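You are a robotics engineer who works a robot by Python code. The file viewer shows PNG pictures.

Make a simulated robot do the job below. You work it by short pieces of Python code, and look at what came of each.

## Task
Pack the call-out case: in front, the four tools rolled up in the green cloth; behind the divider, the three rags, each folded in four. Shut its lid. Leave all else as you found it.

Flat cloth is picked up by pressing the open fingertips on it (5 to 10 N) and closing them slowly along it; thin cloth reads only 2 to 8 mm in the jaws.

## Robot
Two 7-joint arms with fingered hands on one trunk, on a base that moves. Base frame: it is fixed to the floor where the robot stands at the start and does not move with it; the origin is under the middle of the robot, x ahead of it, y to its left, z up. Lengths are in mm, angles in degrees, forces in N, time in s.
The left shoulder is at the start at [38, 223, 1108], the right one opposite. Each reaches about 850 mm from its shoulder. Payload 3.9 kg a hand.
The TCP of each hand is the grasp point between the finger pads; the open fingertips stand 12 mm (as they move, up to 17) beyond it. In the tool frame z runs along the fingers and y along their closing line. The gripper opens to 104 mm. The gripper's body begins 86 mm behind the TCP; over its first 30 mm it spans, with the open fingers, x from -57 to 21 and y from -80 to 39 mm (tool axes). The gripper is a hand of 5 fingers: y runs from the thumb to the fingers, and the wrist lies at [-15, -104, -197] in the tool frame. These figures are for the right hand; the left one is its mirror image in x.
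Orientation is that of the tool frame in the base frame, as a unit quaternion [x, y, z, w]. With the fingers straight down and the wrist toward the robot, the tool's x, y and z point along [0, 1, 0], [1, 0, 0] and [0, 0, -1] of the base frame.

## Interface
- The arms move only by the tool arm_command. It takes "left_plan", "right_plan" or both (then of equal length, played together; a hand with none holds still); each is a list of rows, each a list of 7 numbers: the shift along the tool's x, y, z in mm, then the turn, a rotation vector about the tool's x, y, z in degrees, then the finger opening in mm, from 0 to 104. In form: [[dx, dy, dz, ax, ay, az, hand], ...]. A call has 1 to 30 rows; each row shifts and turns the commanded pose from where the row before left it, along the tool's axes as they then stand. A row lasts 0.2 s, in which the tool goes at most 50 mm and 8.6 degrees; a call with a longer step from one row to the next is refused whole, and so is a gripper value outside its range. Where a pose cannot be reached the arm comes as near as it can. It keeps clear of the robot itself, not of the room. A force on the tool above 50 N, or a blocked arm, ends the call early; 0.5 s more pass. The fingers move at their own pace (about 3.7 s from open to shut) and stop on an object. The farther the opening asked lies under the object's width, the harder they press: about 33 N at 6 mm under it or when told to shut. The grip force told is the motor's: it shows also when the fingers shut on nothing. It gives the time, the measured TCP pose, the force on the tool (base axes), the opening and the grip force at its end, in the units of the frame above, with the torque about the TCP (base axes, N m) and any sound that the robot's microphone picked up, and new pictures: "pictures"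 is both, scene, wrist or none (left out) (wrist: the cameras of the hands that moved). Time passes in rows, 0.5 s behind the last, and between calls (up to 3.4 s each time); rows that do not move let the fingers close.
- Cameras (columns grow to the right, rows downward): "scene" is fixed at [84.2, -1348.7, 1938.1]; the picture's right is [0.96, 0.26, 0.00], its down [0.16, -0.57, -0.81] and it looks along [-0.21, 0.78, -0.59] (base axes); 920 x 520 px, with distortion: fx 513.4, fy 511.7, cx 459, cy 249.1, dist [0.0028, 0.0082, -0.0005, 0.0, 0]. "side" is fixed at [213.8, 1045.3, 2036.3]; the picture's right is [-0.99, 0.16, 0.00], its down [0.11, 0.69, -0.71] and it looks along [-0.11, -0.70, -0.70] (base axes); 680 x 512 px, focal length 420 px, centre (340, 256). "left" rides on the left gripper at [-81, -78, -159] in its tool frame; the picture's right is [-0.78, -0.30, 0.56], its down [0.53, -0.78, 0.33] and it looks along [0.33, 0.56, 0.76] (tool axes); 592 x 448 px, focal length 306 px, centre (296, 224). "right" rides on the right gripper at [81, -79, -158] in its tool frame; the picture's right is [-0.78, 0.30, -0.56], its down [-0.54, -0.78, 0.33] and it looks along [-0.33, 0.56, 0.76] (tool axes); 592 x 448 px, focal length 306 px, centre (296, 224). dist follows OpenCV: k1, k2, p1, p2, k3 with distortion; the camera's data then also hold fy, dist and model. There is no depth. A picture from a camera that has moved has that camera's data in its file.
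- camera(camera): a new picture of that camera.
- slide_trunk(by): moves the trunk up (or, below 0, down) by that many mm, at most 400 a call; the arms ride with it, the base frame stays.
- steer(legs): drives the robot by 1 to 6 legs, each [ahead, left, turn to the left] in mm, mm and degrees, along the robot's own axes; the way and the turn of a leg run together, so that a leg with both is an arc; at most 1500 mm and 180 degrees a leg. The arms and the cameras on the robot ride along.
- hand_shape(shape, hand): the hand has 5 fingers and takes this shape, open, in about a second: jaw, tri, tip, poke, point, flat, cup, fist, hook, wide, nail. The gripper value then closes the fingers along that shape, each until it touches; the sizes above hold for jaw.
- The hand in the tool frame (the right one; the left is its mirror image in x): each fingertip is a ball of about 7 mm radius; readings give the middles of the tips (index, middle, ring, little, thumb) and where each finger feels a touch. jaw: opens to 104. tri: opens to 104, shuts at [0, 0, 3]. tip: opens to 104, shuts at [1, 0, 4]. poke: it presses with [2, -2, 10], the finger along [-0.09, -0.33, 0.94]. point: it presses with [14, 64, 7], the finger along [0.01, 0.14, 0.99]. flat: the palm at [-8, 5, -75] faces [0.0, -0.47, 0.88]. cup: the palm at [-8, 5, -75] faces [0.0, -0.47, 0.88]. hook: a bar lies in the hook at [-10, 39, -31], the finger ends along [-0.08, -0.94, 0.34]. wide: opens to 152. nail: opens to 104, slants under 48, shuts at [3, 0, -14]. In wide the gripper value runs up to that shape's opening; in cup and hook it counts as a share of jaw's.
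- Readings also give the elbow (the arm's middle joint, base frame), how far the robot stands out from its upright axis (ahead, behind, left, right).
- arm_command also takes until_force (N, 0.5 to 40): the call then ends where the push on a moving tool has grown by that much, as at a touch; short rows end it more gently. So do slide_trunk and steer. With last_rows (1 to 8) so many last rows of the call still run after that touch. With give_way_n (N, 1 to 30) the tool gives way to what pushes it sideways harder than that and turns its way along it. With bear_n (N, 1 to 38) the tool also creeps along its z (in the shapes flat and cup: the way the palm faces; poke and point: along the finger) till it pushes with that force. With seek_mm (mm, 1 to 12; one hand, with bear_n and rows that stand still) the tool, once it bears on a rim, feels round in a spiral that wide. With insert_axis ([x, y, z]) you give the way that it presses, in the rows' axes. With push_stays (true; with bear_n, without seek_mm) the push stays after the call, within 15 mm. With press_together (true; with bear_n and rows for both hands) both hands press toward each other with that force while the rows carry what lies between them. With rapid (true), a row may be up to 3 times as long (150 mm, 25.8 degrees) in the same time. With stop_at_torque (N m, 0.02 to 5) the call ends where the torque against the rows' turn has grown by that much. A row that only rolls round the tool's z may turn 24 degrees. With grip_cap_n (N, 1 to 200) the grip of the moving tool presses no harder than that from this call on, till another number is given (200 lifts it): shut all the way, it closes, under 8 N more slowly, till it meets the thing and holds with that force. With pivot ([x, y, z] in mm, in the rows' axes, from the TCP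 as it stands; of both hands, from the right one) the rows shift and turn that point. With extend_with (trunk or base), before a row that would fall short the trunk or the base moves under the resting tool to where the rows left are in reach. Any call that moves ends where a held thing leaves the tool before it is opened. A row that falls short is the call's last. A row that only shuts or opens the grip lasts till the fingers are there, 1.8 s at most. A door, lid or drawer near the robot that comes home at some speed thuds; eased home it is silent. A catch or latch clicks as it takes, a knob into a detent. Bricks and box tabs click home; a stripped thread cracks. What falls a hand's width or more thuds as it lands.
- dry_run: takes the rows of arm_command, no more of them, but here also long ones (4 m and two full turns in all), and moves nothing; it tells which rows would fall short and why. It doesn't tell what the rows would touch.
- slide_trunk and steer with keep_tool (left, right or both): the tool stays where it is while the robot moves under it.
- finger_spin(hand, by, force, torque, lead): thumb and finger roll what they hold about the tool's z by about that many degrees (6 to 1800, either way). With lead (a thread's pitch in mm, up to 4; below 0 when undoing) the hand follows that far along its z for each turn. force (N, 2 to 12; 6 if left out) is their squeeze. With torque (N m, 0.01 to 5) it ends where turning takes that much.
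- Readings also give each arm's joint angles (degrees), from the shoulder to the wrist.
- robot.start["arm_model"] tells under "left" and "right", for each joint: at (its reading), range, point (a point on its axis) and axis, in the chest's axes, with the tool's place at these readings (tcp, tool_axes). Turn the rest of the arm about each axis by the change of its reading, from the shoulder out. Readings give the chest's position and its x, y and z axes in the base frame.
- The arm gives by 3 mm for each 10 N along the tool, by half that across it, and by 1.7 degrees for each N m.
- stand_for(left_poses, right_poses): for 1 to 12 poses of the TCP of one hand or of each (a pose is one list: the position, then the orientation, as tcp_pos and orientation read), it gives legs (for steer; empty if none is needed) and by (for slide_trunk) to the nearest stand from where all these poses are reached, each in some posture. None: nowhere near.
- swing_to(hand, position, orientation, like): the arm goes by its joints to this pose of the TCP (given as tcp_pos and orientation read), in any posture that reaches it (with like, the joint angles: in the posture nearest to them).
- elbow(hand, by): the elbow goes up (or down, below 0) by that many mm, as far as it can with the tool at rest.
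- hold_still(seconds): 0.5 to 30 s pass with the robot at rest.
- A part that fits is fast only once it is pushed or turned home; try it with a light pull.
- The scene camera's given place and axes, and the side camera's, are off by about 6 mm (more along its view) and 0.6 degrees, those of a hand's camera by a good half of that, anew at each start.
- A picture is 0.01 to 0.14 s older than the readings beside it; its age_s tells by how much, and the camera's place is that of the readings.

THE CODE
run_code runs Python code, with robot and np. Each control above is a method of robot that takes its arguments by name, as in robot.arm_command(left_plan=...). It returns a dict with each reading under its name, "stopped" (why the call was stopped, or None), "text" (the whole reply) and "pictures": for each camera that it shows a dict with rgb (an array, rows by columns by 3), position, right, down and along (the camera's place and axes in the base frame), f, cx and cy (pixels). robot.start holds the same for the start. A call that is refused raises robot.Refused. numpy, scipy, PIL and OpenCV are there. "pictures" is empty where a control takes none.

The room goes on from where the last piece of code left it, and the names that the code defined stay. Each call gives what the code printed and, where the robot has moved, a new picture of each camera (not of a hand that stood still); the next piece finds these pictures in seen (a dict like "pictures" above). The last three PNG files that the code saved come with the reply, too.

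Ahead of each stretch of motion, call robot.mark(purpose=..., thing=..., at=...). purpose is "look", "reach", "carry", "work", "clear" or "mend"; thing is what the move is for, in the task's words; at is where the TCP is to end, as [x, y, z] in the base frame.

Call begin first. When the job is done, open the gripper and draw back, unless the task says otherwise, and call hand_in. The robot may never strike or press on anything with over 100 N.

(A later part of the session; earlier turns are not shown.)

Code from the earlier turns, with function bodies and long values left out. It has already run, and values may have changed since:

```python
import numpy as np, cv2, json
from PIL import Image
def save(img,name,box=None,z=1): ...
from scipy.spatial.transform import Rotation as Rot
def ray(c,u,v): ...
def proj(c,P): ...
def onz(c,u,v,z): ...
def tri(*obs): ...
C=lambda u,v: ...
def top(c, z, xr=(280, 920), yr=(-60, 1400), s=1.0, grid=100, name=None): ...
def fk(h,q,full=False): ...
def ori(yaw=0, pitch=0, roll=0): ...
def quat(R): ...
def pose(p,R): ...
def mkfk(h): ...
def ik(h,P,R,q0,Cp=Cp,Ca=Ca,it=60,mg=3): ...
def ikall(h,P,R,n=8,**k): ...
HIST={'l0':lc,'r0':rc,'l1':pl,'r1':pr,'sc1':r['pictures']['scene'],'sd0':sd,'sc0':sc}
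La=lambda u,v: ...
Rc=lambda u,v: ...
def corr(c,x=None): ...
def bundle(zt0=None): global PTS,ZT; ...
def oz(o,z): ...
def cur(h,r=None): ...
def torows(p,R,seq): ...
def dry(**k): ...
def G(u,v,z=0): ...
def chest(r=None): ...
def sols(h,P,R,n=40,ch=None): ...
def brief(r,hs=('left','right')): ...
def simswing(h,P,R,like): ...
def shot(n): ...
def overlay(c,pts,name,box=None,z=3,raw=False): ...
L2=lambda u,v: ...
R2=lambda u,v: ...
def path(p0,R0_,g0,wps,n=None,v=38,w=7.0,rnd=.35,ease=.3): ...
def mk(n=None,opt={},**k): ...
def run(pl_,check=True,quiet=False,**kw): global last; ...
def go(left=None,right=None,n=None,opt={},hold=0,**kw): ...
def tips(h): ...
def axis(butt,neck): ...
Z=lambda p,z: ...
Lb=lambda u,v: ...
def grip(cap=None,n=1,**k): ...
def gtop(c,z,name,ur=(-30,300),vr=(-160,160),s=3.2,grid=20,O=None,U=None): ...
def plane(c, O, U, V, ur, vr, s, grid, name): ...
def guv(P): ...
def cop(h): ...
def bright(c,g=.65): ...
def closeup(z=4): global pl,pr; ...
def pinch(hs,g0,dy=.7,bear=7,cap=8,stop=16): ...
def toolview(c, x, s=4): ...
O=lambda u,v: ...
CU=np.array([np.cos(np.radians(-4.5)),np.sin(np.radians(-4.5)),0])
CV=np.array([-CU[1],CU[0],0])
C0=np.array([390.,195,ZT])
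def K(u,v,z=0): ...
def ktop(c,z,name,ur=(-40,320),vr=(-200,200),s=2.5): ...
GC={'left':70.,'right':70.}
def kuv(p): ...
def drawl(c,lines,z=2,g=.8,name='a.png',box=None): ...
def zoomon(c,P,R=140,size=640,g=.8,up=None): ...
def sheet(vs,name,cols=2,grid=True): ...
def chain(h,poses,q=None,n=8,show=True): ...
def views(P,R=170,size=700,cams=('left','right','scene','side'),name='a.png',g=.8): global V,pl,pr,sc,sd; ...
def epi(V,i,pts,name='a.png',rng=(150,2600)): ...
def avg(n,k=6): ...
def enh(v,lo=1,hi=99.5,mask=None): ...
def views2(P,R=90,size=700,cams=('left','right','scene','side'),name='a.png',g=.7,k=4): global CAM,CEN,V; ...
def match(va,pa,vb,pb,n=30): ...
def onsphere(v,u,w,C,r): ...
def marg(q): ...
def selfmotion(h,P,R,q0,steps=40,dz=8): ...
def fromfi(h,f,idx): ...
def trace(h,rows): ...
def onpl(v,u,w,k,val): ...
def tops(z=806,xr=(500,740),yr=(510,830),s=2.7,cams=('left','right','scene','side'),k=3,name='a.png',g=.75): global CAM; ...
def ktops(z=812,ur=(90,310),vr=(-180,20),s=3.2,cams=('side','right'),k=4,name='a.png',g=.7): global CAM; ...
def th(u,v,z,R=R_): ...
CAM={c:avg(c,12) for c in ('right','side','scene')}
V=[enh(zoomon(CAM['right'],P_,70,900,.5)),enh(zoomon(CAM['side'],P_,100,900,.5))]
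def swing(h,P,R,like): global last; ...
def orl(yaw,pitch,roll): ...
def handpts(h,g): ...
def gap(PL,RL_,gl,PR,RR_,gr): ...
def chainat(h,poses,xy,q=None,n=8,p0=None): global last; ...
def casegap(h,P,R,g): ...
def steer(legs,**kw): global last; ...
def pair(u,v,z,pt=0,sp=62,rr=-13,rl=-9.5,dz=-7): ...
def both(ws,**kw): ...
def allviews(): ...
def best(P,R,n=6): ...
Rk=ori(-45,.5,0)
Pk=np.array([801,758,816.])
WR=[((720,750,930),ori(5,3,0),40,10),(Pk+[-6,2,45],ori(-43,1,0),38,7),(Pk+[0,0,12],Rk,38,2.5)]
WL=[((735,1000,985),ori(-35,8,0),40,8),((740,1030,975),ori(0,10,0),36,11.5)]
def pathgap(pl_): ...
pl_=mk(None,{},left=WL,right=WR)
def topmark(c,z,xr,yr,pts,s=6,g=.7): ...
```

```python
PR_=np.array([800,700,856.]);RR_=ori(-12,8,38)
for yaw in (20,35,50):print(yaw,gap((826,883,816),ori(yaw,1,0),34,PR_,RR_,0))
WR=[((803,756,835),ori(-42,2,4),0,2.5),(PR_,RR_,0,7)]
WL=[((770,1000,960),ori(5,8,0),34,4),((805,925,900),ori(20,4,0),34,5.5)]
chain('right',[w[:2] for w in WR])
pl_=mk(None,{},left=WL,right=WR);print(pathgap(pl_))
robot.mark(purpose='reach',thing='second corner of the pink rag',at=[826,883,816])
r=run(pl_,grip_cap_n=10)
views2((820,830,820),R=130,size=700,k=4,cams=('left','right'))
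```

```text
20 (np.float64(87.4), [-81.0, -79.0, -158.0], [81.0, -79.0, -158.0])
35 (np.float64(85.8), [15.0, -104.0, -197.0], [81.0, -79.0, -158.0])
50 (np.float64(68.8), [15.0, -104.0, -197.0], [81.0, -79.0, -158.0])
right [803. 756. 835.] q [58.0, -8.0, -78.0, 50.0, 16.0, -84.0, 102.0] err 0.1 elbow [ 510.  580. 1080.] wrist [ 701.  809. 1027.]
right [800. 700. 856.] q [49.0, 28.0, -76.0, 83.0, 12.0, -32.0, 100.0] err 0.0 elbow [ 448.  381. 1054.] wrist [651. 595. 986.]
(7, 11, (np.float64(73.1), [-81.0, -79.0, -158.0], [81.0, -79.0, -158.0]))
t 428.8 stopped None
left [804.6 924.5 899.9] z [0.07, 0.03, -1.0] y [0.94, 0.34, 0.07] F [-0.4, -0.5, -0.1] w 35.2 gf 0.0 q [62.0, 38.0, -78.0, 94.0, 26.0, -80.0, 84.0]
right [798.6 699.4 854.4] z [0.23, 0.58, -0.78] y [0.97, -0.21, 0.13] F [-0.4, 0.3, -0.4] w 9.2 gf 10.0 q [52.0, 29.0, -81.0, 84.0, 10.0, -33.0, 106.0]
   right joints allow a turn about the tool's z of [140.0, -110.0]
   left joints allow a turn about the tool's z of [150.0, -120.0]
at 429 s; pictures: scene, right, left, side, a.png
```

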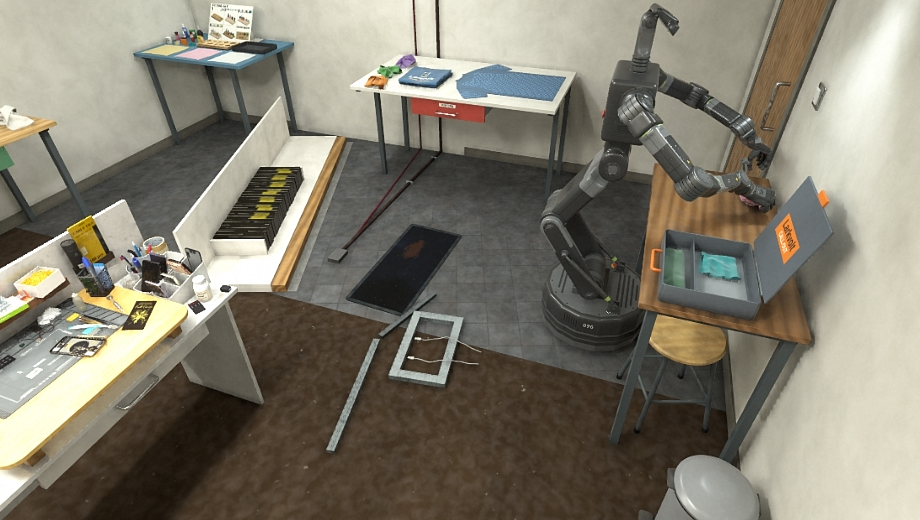

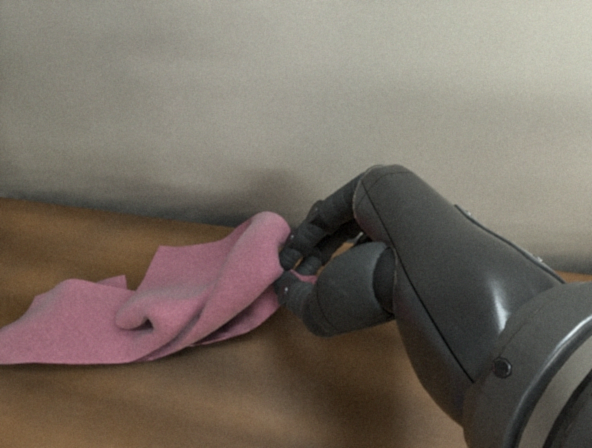

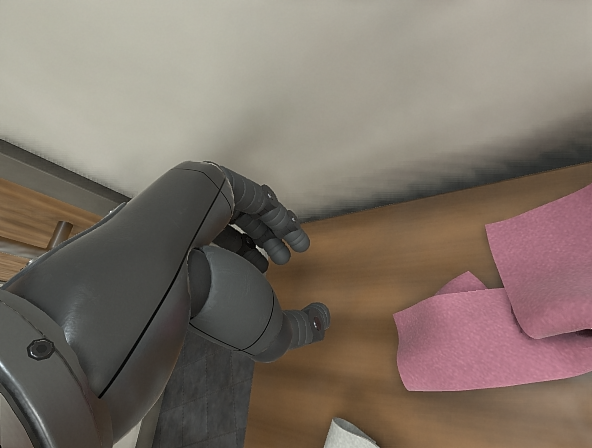

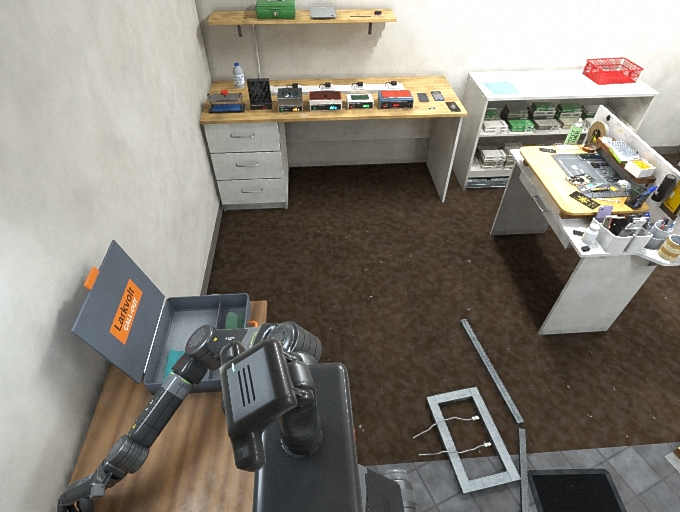

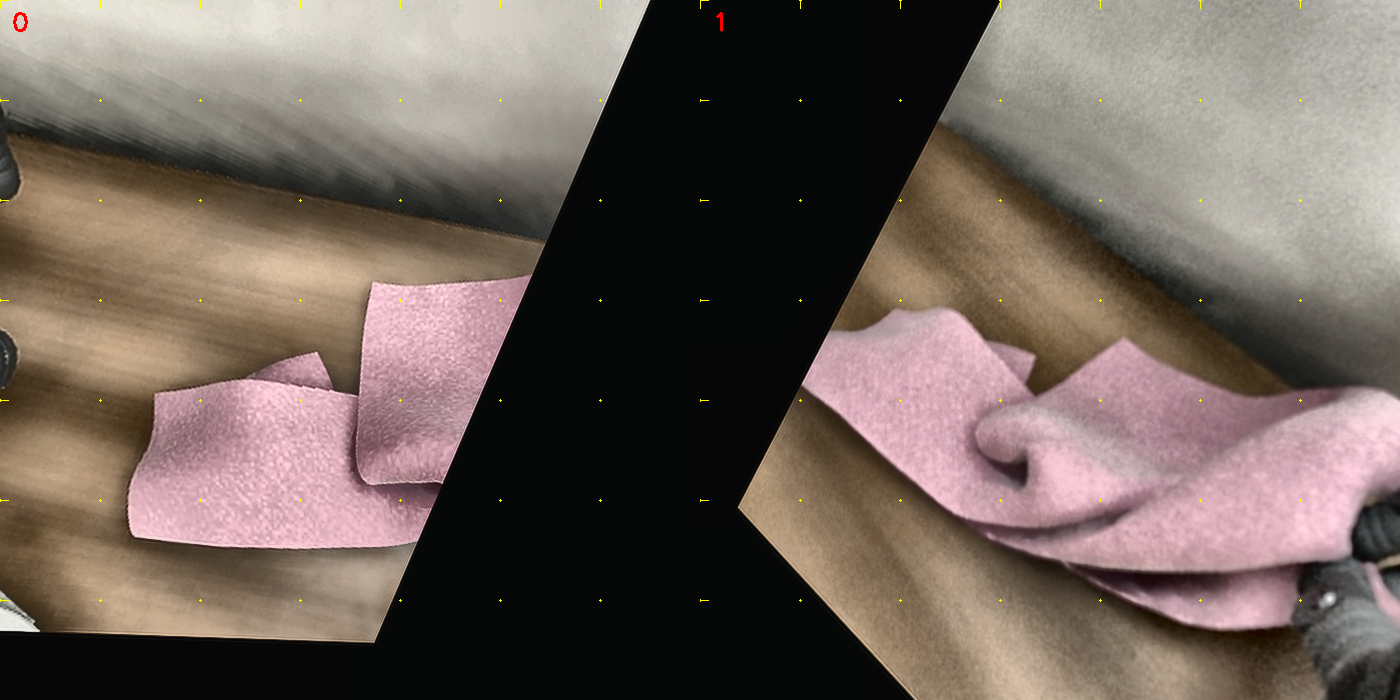

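```python
print('pk2',tri((V[0],372,282),(V[1],426,338)),'pk3',tri((V[0],155,394),(V[1],196,309)),'pk4',tri((V[0],318,352),(V[1],336,354)))
match(V[0],[(372,282),(366,330),(360,380),(357,430),(360,470)],V[1],[(426,338),(370,380),(335,398),(295,408),(277,435),(290,460)])
ims=[topmark(CAM[c],803,(740,900),(680,940),[],s=4.5) for c in ('left','right')]
Image.fromarray(np.vstack(ims)).save('a.png')
sheet([enh(zoomon(CAM['right'],(810,720,855),60,800,.7))],'b.png',cols=1)
```

```text
pk2 (array([856.3, 825.4, 804.1]), [1.2, 1.2]) pk3 (array([797.2, 902.5, 804.7]), [1.0, 1.0]) pk4 (array([822.8, 842.6, 805.4]), [1.0, 1.0])
(372, 282) [856. 826. 803.] [0.2, 0.2] [422. 341.]
(366, 330) [835. 826. 802.] [0.1, 0.1] [385. 368.]
(360, 380) [813. 825. 805.] [0.1, 0.1] [346. 392.]
(357, 430) [791. 823. 817.] [0.1, 0.1] [303. 406.]
(360, 470) [777. 820. 815.] [0.0, 0.0] [278. 437.]
at 429 s; pictures: a.png, b.png
```

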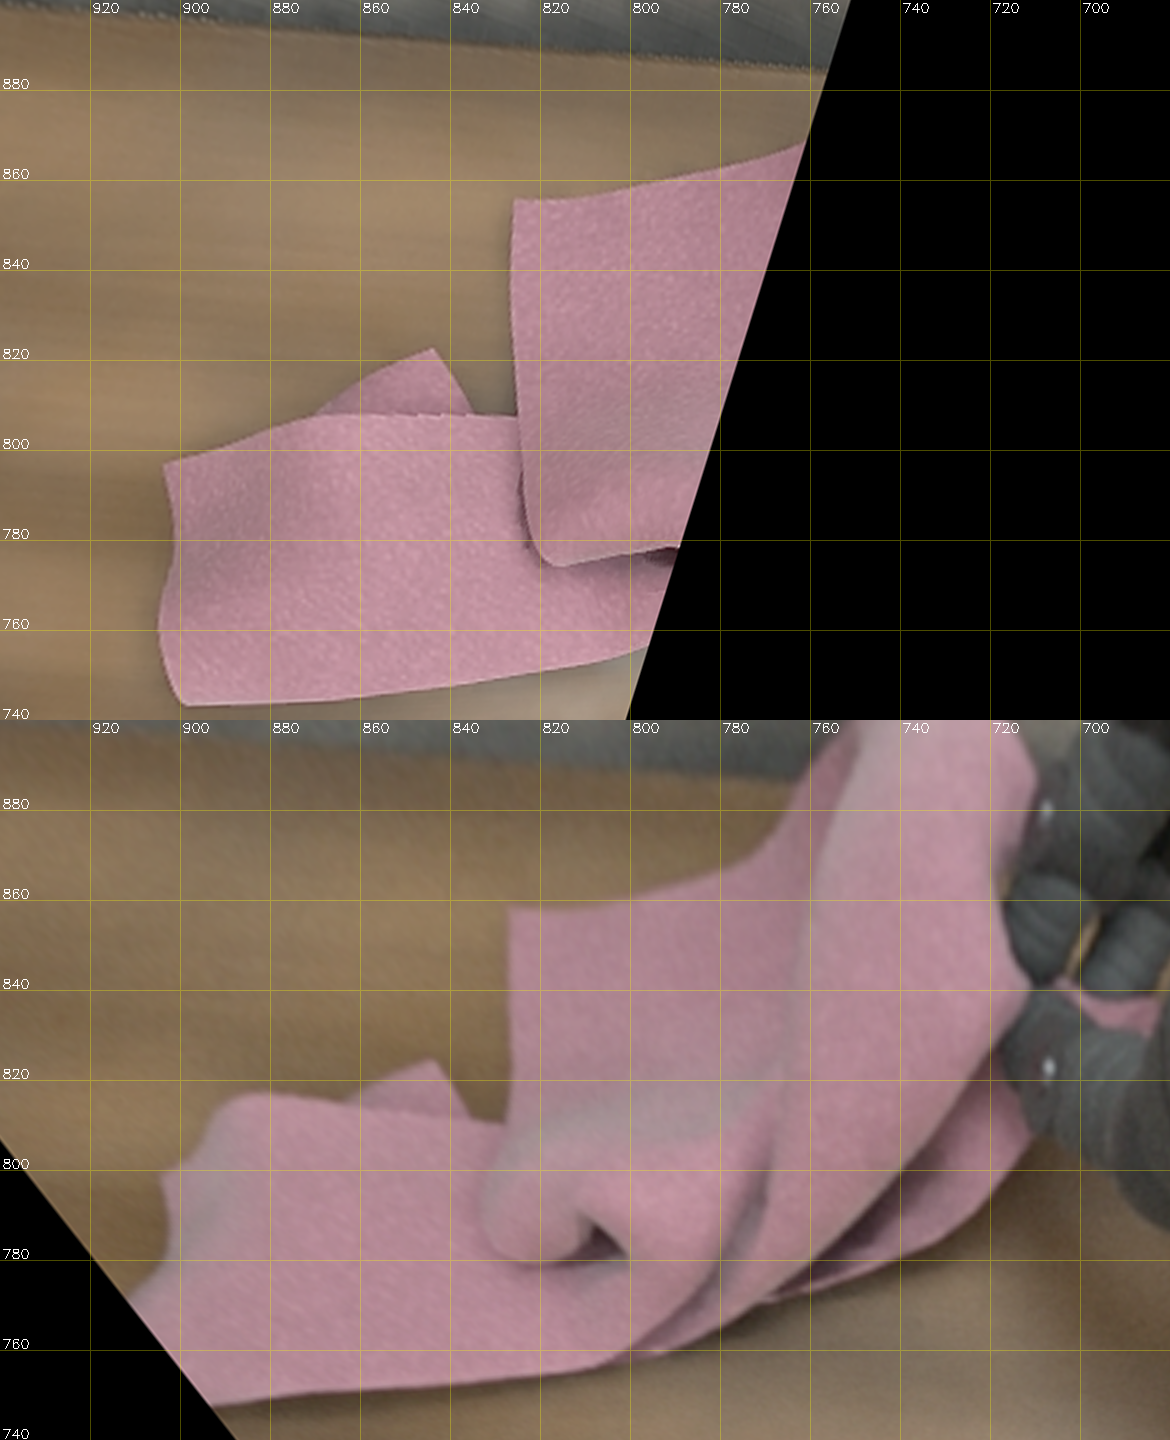

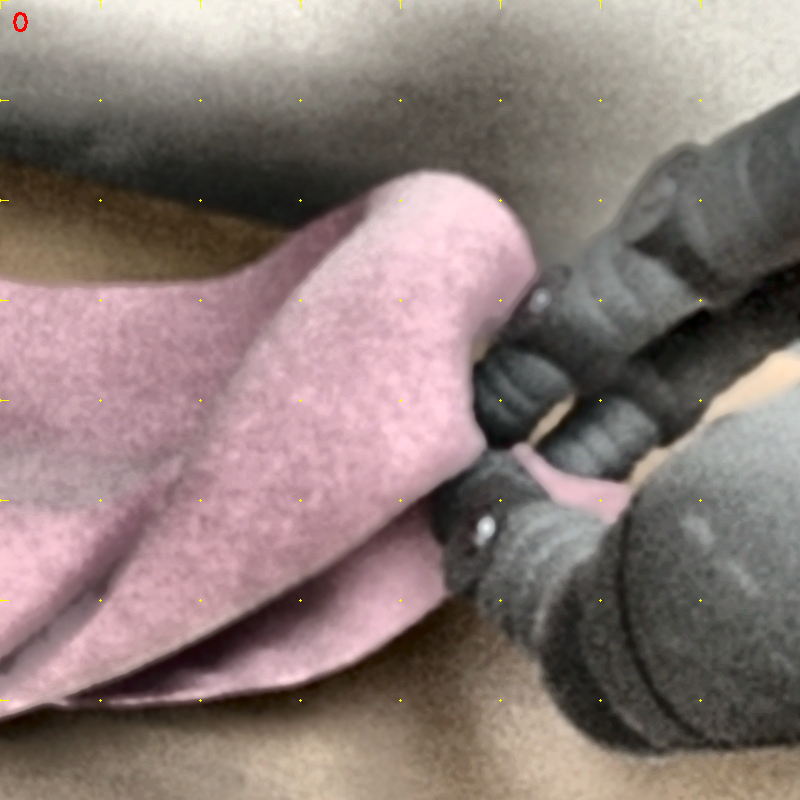

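```python
cs=corr(HIST['teal_in4']['scene'])
for uv in [(723.2,375),(726,411),(722,335)]:
    P=onz(cs,*uv,0);print(np.round(P),kuv(P))
print('bench back edge',kuv((888,790,800)),kuv((877,670,800)))
cd=corr(HIST['teal_in4']['side'])
im=np.array(Image.fromarray(bright(HIST['teal_in4']['side'],.7)['rgb'][180:320,150:290]).resize((840,840),Image.LANCZOS));Image.fromarray(im).save('a.png')
PRc,RRc=cur('right')
for yaw,P in [(-45,(836,802)),(-30,(836,805)),(-15,(833,807)),(0,(832,806)),(30,(830,802)),(50,(831,797))]:
    R_=ori(yaw,1,0);a=handpts('left',36);A=np.r_[P,816]+a[:,:3]@R_.T
    print(yaw,'umax',round((((A-C0)@CU)+a[:,3]).max()),gap(np.r_[P,816],R_,36,PRc,RRc,9)[0],gap(np.r_[P,816],R_,36,PRc+[-10,-25,5],ori(0,10,55),9)[0])
```

```text
[877. 539.  -0.] [ 458.1  381.5 -800. ]
[860. 325.   0.] [ 458.1  166.5 -800. ]
[908. 819.   0.] [ 467.2  663.  -800. ]
bench back edge [449.8 632.2   0. ] [448.2 511.7   0. ]
-45 umax 464 61.4 86.9
-30 umax 459 58.6 97.5
-15 umax 448 41.6 106.1
0 umax 440 37.3 89.1
30 umax 436 17.5 57.2
50 umax 433 4.3 56.8
at 429 s; pictures: a.png
```

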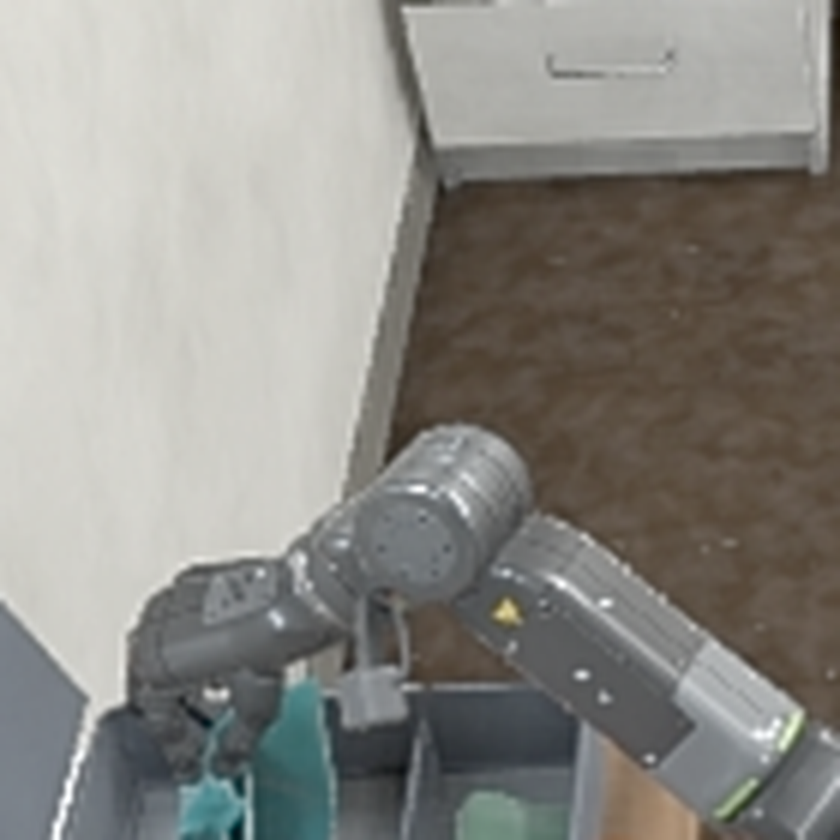

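```python
Rk=ori(-32,1,0);Pk=np.array([834.5,806,816.])
WL=[(Pk+[-8,25,52],ori(-22,2,0),34,6),(Pk+[0,0,14],Rk,34,3)]
pl_=mk(None,{},left=WL);print(pathgap(pl_))
r=run(pl_)
print(np.round(tips('left')))
c=avg('left',4);c2=avg('right',4)
Image.fromarray(np.vstack([topmark(x,803,(780,890),(730,880),tips('left'),s=6) for x in (c,c2)])).save('a.png')
```

```text
(7, 10, (np.float64(55.6), [-81.0, -79.0, -158.0], [81.0, -79.0, -158.0]))
t 431.5 stopped None
left [834.7 806.2 830.1] z [0.02, -0.01, -1.0] y [0.85, -0.53, 0.02] F [0.0, -0.5, -0.1] w 35.2 gf 0.0 q [65.0, 26.0, -87.0, 69.0, 54.0, -38.0, 27.0]
   left joints allow a turn about the tool's z of [10.0, -100.0]
[[852. 789. 826.]
 [861. 802. 827.]
 [871. 817. 831.]
 [880. 828. 843.]
 [814. 820. 826.]]
at 431 s; pictures: scene, left, side, a.png
```

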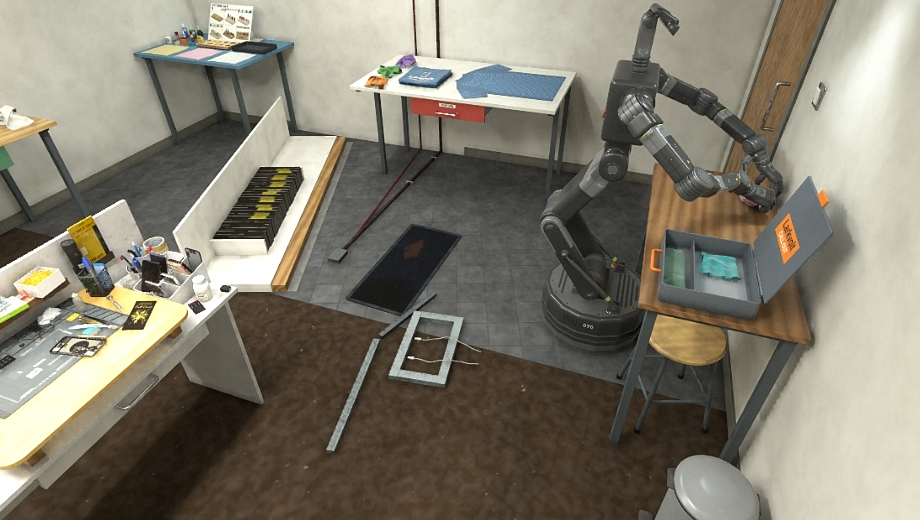

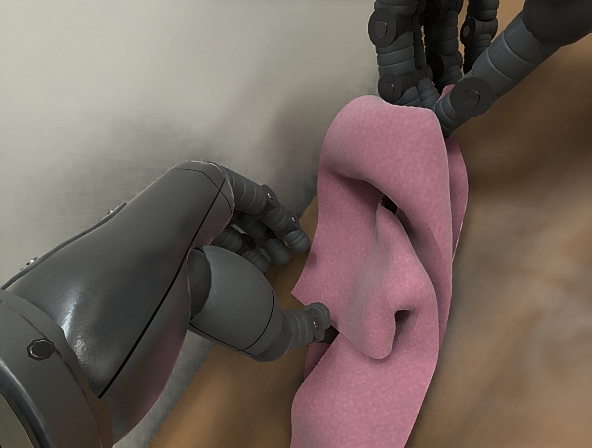

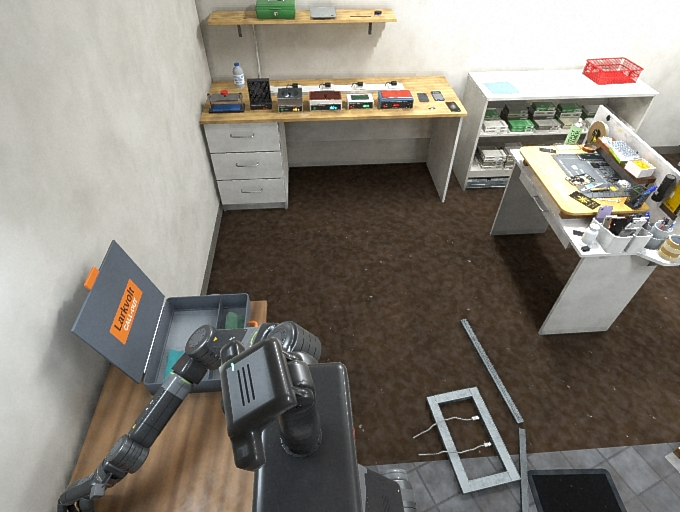

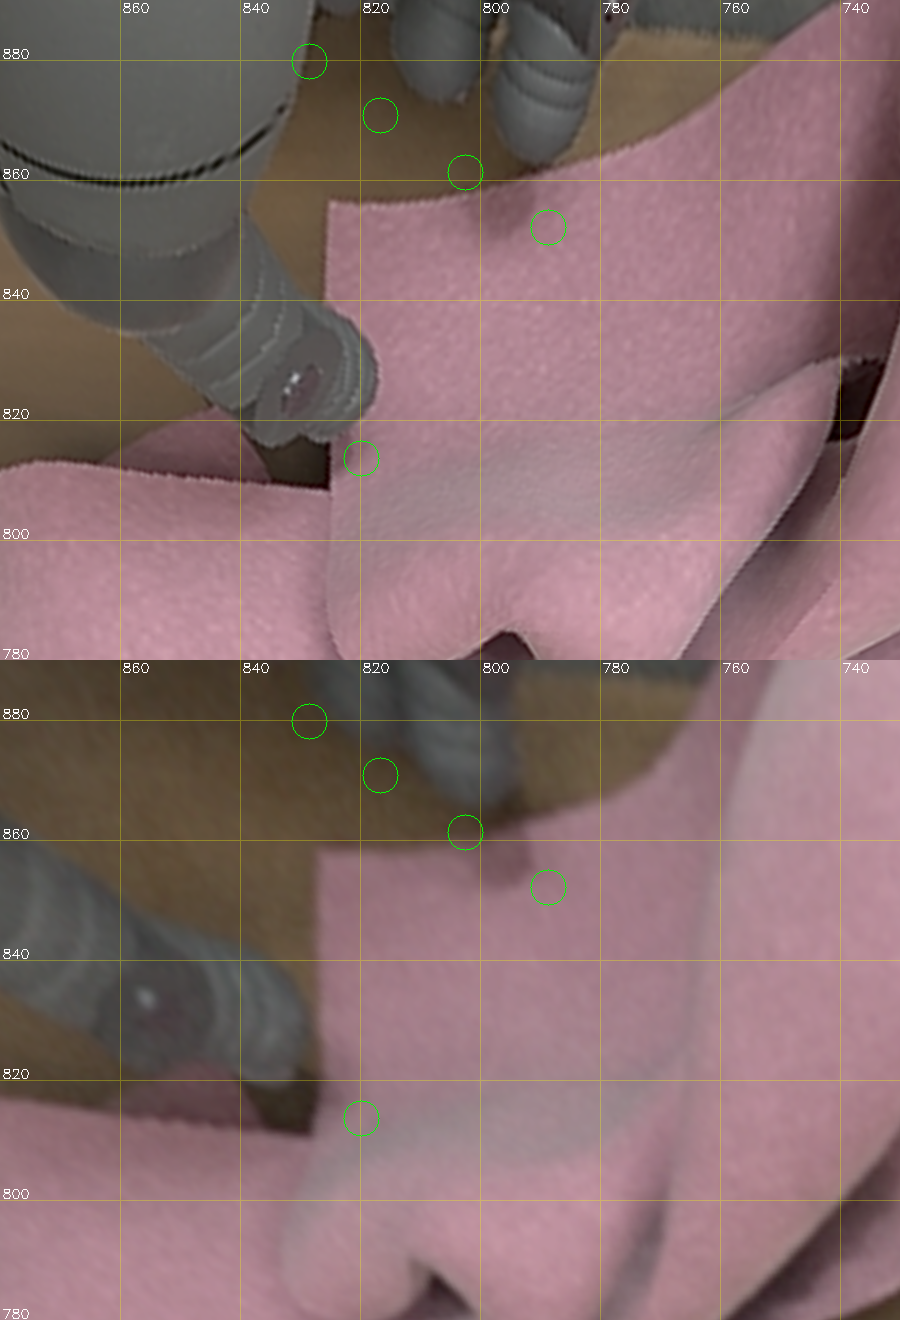

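```python
r=go(left=[((836.5,805,815.5),Rk,34)],n=2,quiet=True)
pinch(['left'],34,dy=0.5,bear=5)
print(cur('left')[0])
views2((832,805,815),R=65,size=640,k=4,cams=('left','right'))
```

```text
t 436.9 stopped None
left [840.2 803.9 810.8] z [0.02, -0.01, -1.0] y [0.85, -0.53, 0.02] F [0.8, -0.7, 4.4] w 11.6 gf 8.4 q [63.0, 23.0, -87.0, 64.0, 55.0, -36.0, 24.0]
   left joints allow a turn about the tool's z of [10.0, -100.0]
   left_mean force [0.45, -0.79, 4.12]
   right_mean force [-0.52, 0.17, -0.36]
left [[-5.8, 9.8, 3.3], [11.1, 12.0, 3.0], [27.8, 9.3, -0.4], [43.6, 11.6, -11.9], [-0.9, -5.8, 0.5]]
[840.2 803.9 810.8]
at 437 s; pictures: scene, left, side, a.png
```

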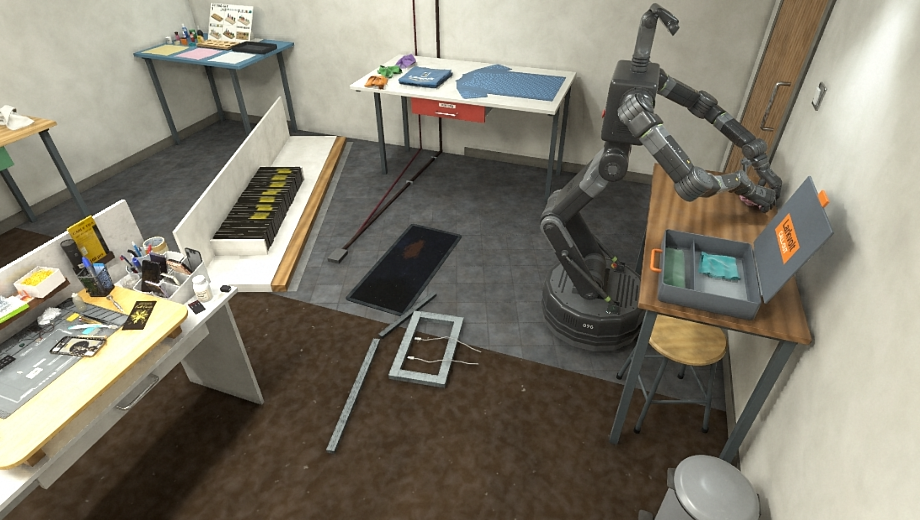

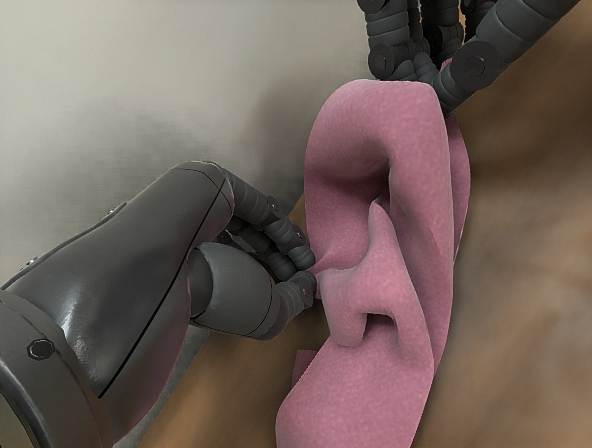

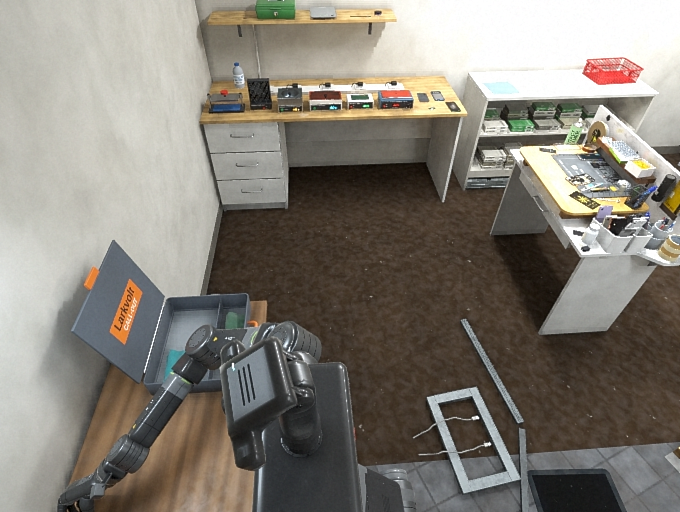

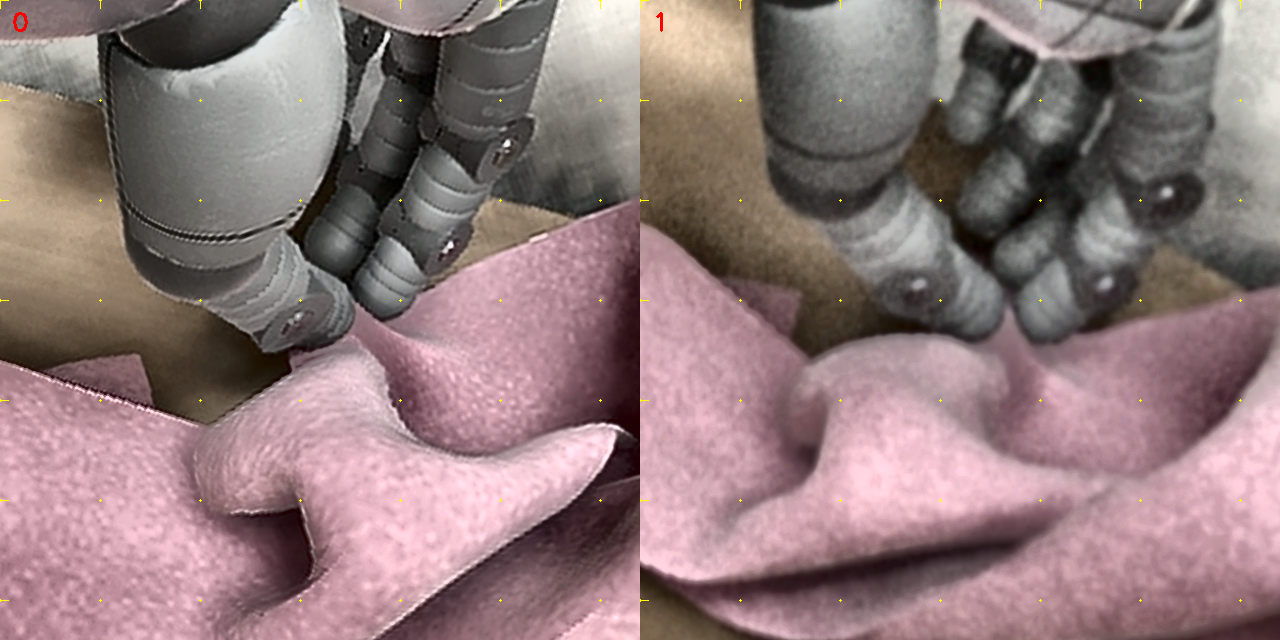

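```python
robot.mark(purpose='carry',thing='pink rag by two corners',at=[790,830,915])
WL=[((838,806,835),ori(-32,3,0),0,3),((800,835,920),ori(-25,14,-10),0,6)]
WR=[((797,695,865),ori(-10,9,37),0,3),((785,675,920),ori(5,14,25),0,6)]
pl_=mk(None,{},left=WL,right=WR);print(pathgap(pl_))
r=run(pl_,grip_cap_n=10)
views2((790,755,880),R=125,size=700,k=4,cams=('left','right'))
```

```text
(0, 10, (np.float64(65.1), [-81.0, -79.0, -158.0], [81.0, -79.0, -158.0]))
t 439.5 stopped None
left [798.5 836.2 918.3] z [0.14, -0.26, -0.96] y [0.88, -0.41, 0.23] F [-0.2, -0.4, -0.5] w 6.8 gf 9.9 q [59.0, 44.0, -76.0, 95.0, 42.0, -36.0, 45.0]
right [785.  674.8 919.6] z [0.18, 0.44, -0.88] y [0.97, 0.09, 0.25] F [-0.1, 0.4, -0.6] w 8.0 gf 10.2 q [70.0, 37.0, -94.0, 94.0, 23.0, -31.0, 89.0]
   left joints allow a turn about the tool's z of [10.0, -170.0]
   right joints allow a turn about the tool's z of [170.0, -130.0]
at 440 s; pictures: scene, right, left, side, a.png
```

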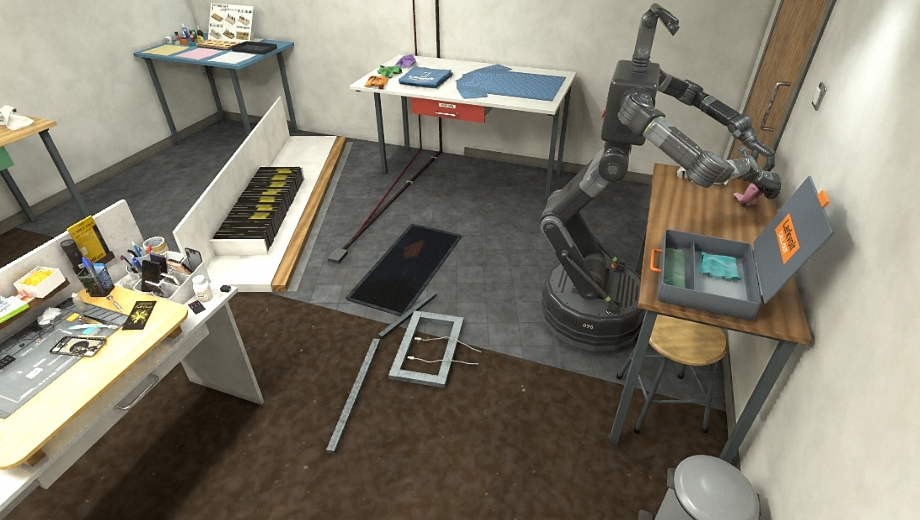

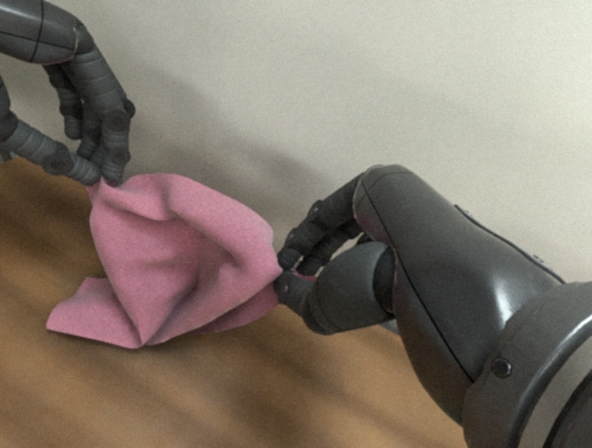

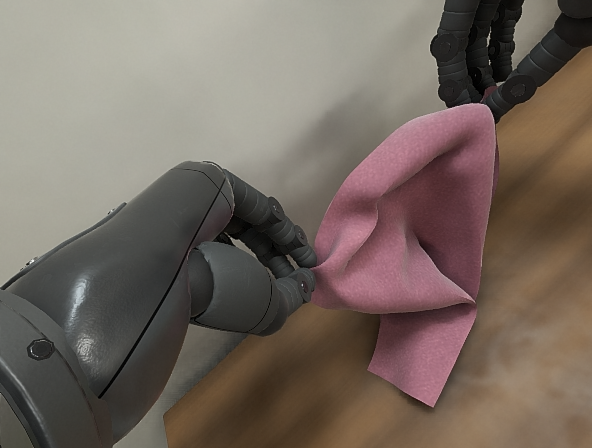

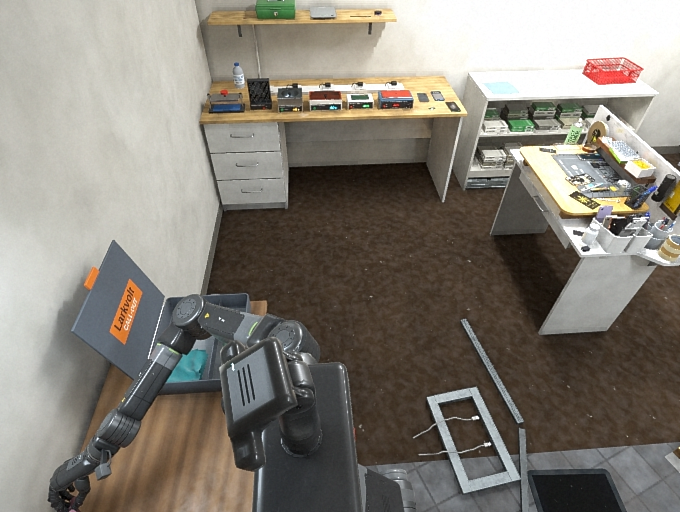

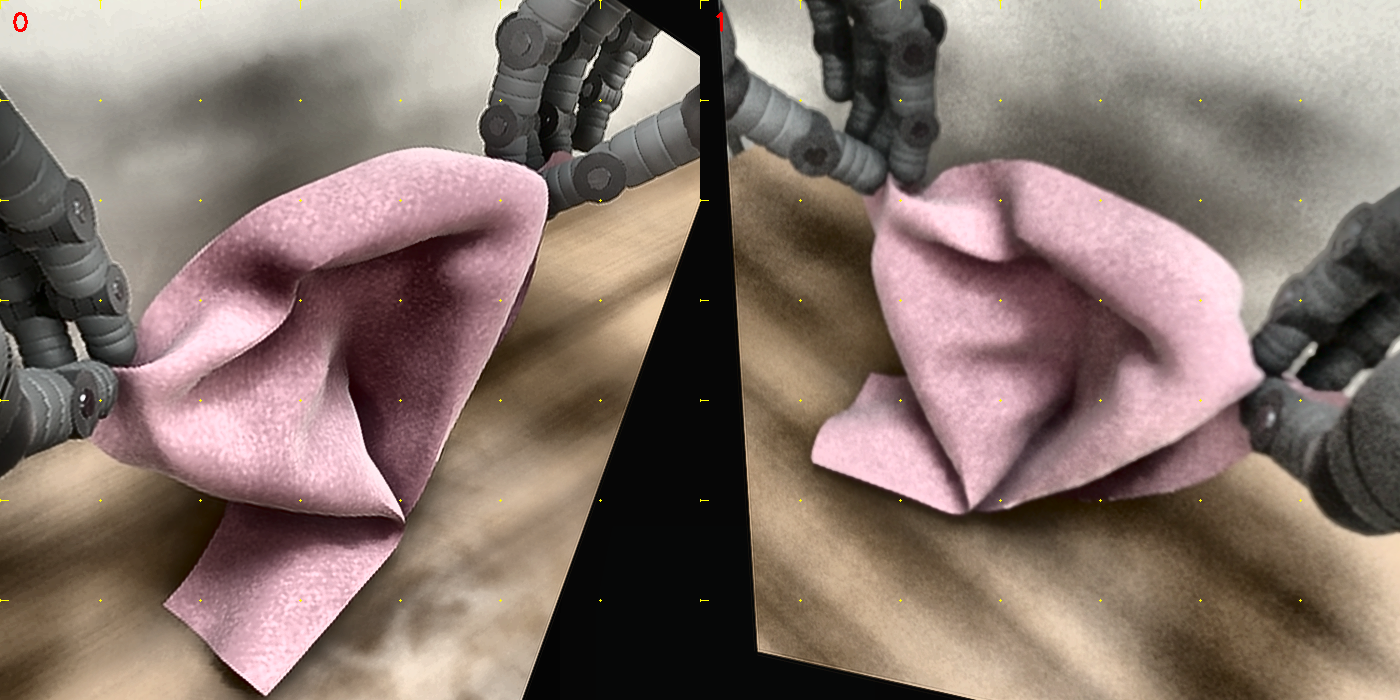

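```python
def two(x,y,z,sp,pit,yw=16,rl=0):
    c=np.array([x,y,z],float)
    return (c+CV*sp/2,ori(-4.5-yw,pit,-rl),0),(c-CV*sp/2,ori(-4.5+yw,pit,rl),0)
def twogo(ws,g=0,**kw):
    L_=[];R2_=[]
    for w in ws:
        a,b=two(*w[:-1]);L_.append(a[:2]+(g,w[-1]));R2_.append(b[:2]+(g,w[-1]))
    pl_=mk(None,{},left=L_,right=R2_);print('gap',pathgap(pl_))
    h=kw.pop('hold',0)
    for k in pl_:pl_[k]+=[[0]*6+[g]]*h
    return run(pl_,**kw)
ws=[(730,740,1020,175,22,18,8,4),(610,715,1075,182,30,16,0,5)]
chain('left',[two(*w[:-1])[0][:2] for w in ws]);chain('right',[two(*w[:-1])[1][:2] for w in ws])
robot.mark(purpose='work',thing='pink rag, spread out',at=[610,715,1075])
r=twogo(ws,hold=2)
```

```text
left [ 737.  827. 1020.] q [58.0, 51.0, -68.0, 121.0, 28.0, -52.0, 61.0] err 0.3 elbow [ 470. 1206. 1134.] wrist [ 597.  931. 1160.]
left [ 617.  806. 1075.] q [61.0, 40.0, -71.0, 141.0, 15.0, -88.0, 70.0] err 36.3 elbow [ 509. 1158. 1125.] wrist [ 483.  866. 1203.]
right [ 723.  653. 1020.] q [81.0, 46.0, -96.0, 120.0, 21.0, -53.0, 83.0] err 0.3 elbow [ 455.  295. 1203.] wrist [ 568.  572. 1160.]
right [ 603.  624. 1075.] q [90.0, 50.0, -99.0, 141.0, 21.0, -74.0, 88.0] err 44.9 elbow [ 440.  278. 1240.] wrist [ 473.  578. 1207.]
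gap (9, 10, (np.float64(63.5), [-81.0, -79.0, -158.0], [81.0, -79.0, -158.0]))
NOT RUN: left hand would fall short: row 9, 10 (row 9: joint 4 at its end (1 is at the shoulder); short by 8.0 mm and 1.0 degrees; the last pose is in reach with the trunk moved by -300.0 mm; with extend_with the robot looks for a place from which the rows are in reach)
right hand would fall short: row 9, 10 (row 9: joint 4 at its end (1 is at the shoulder); short by 14.0 mm and 1.0 degrees; the last pose is in reach with the trunk moved by -250.0 mm; with extend_with the robot looks for a place from which the rows are in reach)
left fingertips at the last pose, as now bent (base frame): [[625.0, 795.0, 1076.0], [629.0, 811.0, 1076.0], [630.0, 829.0, 1076.0], [632.0, 844.0, 1088.0], [614.0, 804.0, 1072.0]]
right fingertips at the last pose, as now bent (base frame): [[612.0, 633.0, 1078.0], [614.0, 616.0, 1077.0], [613.0, 598.0, 1078.0], [612.0, 583.0, 1089.0], [599.0, 625.0, 1072.0]]
Traceback (most recent call last):
  File "code215", line 15, in <module>
    r=twogo(ws,hold=2)
  File "code215", line 11, in twogo
    return run(pl_,**kw)
  File "code17", line 43, in run
    print('NOT RUN:',d['text']);raise RuntimeError('short')
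                                ^^^^^^^^^^^^^^^^^^^^^^^^^^^
RuntimeError: short
at 440 s; pictures: scene, side
```

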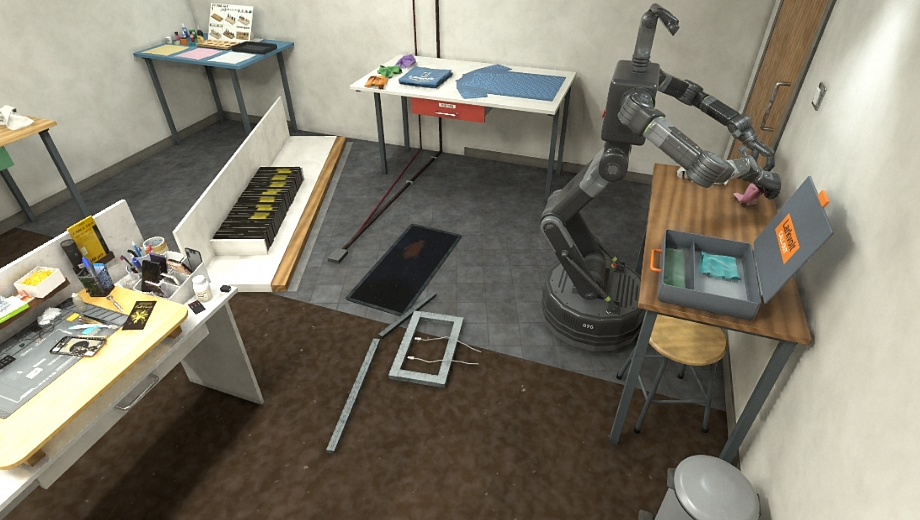

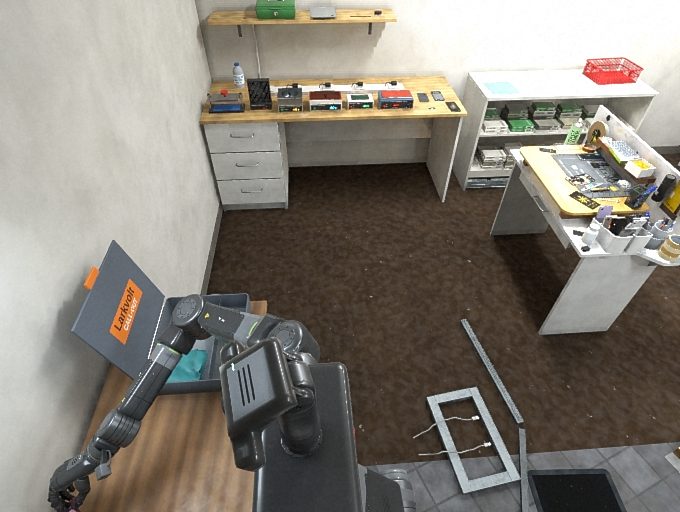

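```python
views2((620,715,965),R=170,size=640,k=4)
```

```text
at 440 s; pictures: a.png
```

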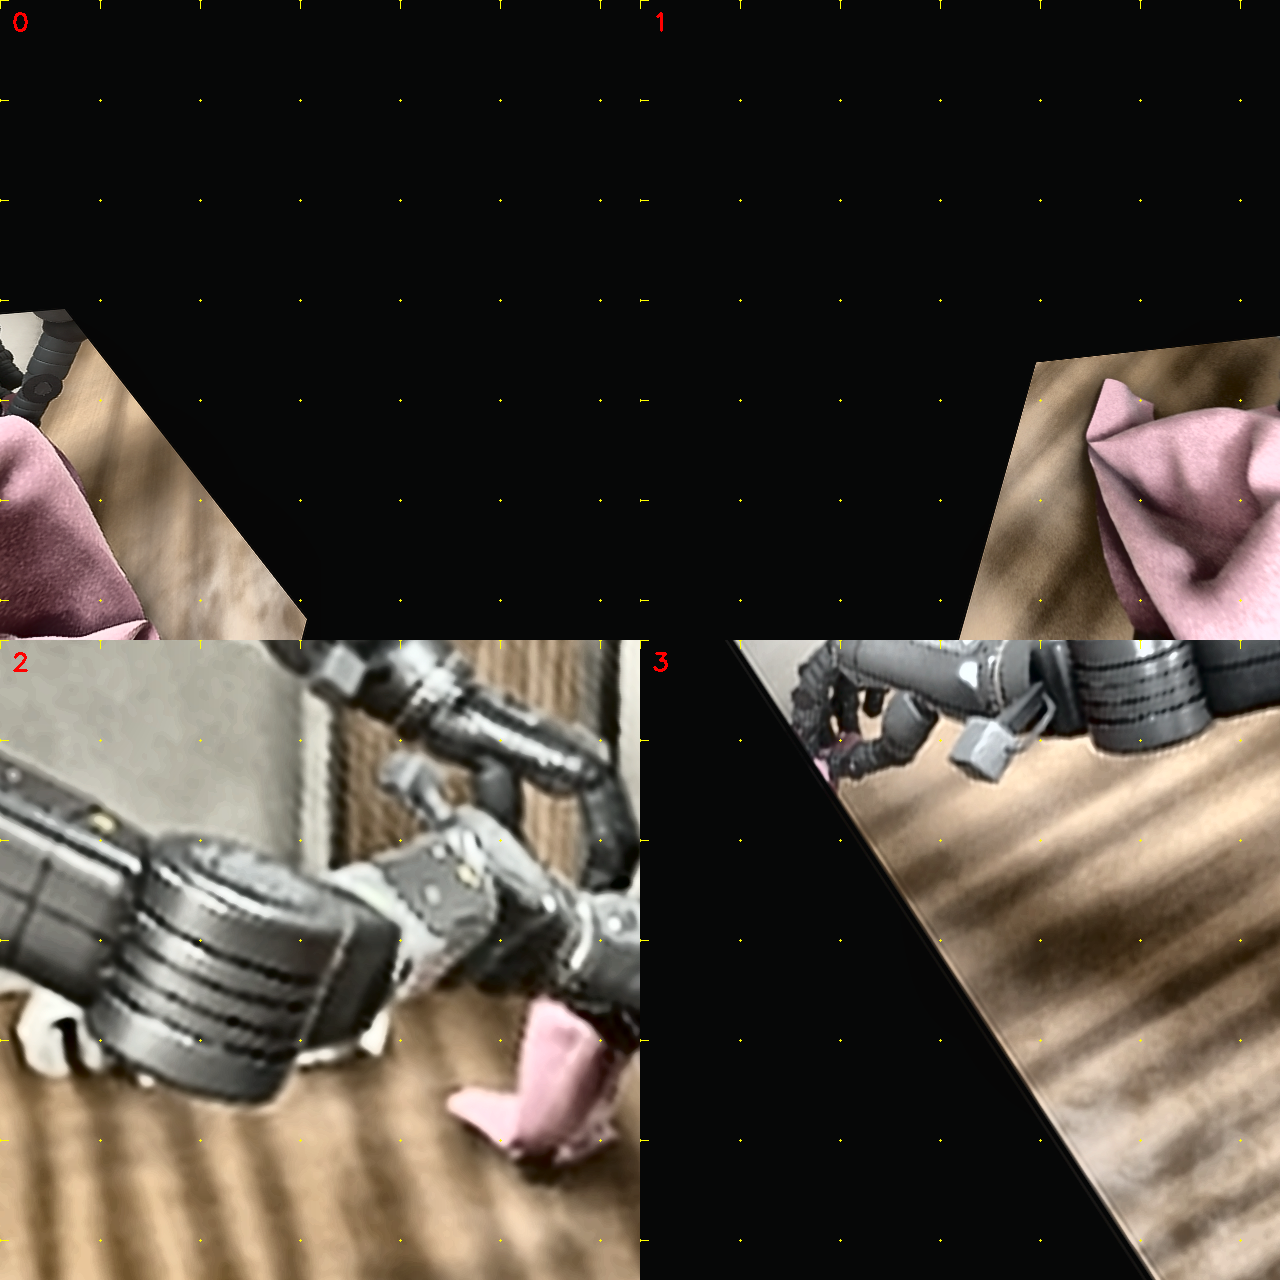

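```python
ws=[(745,742,1010,175,18,19,8,4),(668,725,1062,184,20,19,0,4)]
chain('left',[two(*w[:-1])[0][:2] for w in ws]);chain('right',[two(*w[:-1])[1][:2] for w in ws])
robot.mark(purpose='work',thing='pink rag, spread out',at=[668,725,1062])
r=twogo(ws,hold=2)
```

```text
left [ 752.  829. 1010.] q [61.0, 50.0, -70.0, 115.0, 35.0, -51.0, 56.0] err 0.2 elbow [ 481. 1199. 1142.] wrist [ 623.  932. 1161.]
left [ 675.  817. 1062.] q [65.0, 48.0, -70.0, 135.0, 28.0, -75.0, 65.0] err 0.0 elbow [ 493. 1192. 1152.] wrist [ 529.  897. 1212.]
right [ 738.  655. 1010.] q [84.0, 43.0, -98.0, 114.0, 28.0, -49.0, 80.0] err 0.0 elbow [ 467.  305. 1215.] wrist [ 595.  574. 1161.]
right [ 661.  633. 1062.] q [90.0, 49.0, -98.0, 135.0, 28.0, -68.0, 82.0] err 0.2 elbow [ 444.  282. 1242.] wrist [ 504.  577. 1211.]
gap (8, 9, (np.float64(70.4), [-81.0, -79.0, -158.0], [81.0, -79.0, -158.0]))
t 442.3 stopped None
left [ 675.   815.5 1061.5] z [0.32, -0.14, -0.94] y [0.86, -0.37, 0.35] F [-0.2, -0.7, -0.5] w 6.8 gf 9.8 q [66.0, 48.0, -71.0, 135.0, 27.0, -76.0, 65.0]
right [ 660.5  632.8 1062.5] z [0.33, 0.09, -0.94] y [0.91, 0.23, 0.34] F [-0.1, 0.6, -0.6] w 8.0 gf 9.9 q [90.0, 49.0, -98.0, 135.0, 28.0, -68.0, 82.0]
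   left joints allow a turn about the tool's z of [240.0, -90.0]
   right joints allow a turn about the tool's z of [90.0, -50.0]
   left_mean force [-0.34, -0.57, -0.42]
   right_mean force [-0.39, 0.27, -0.44]
at 442 s; pictures: scene, right, left, side
```

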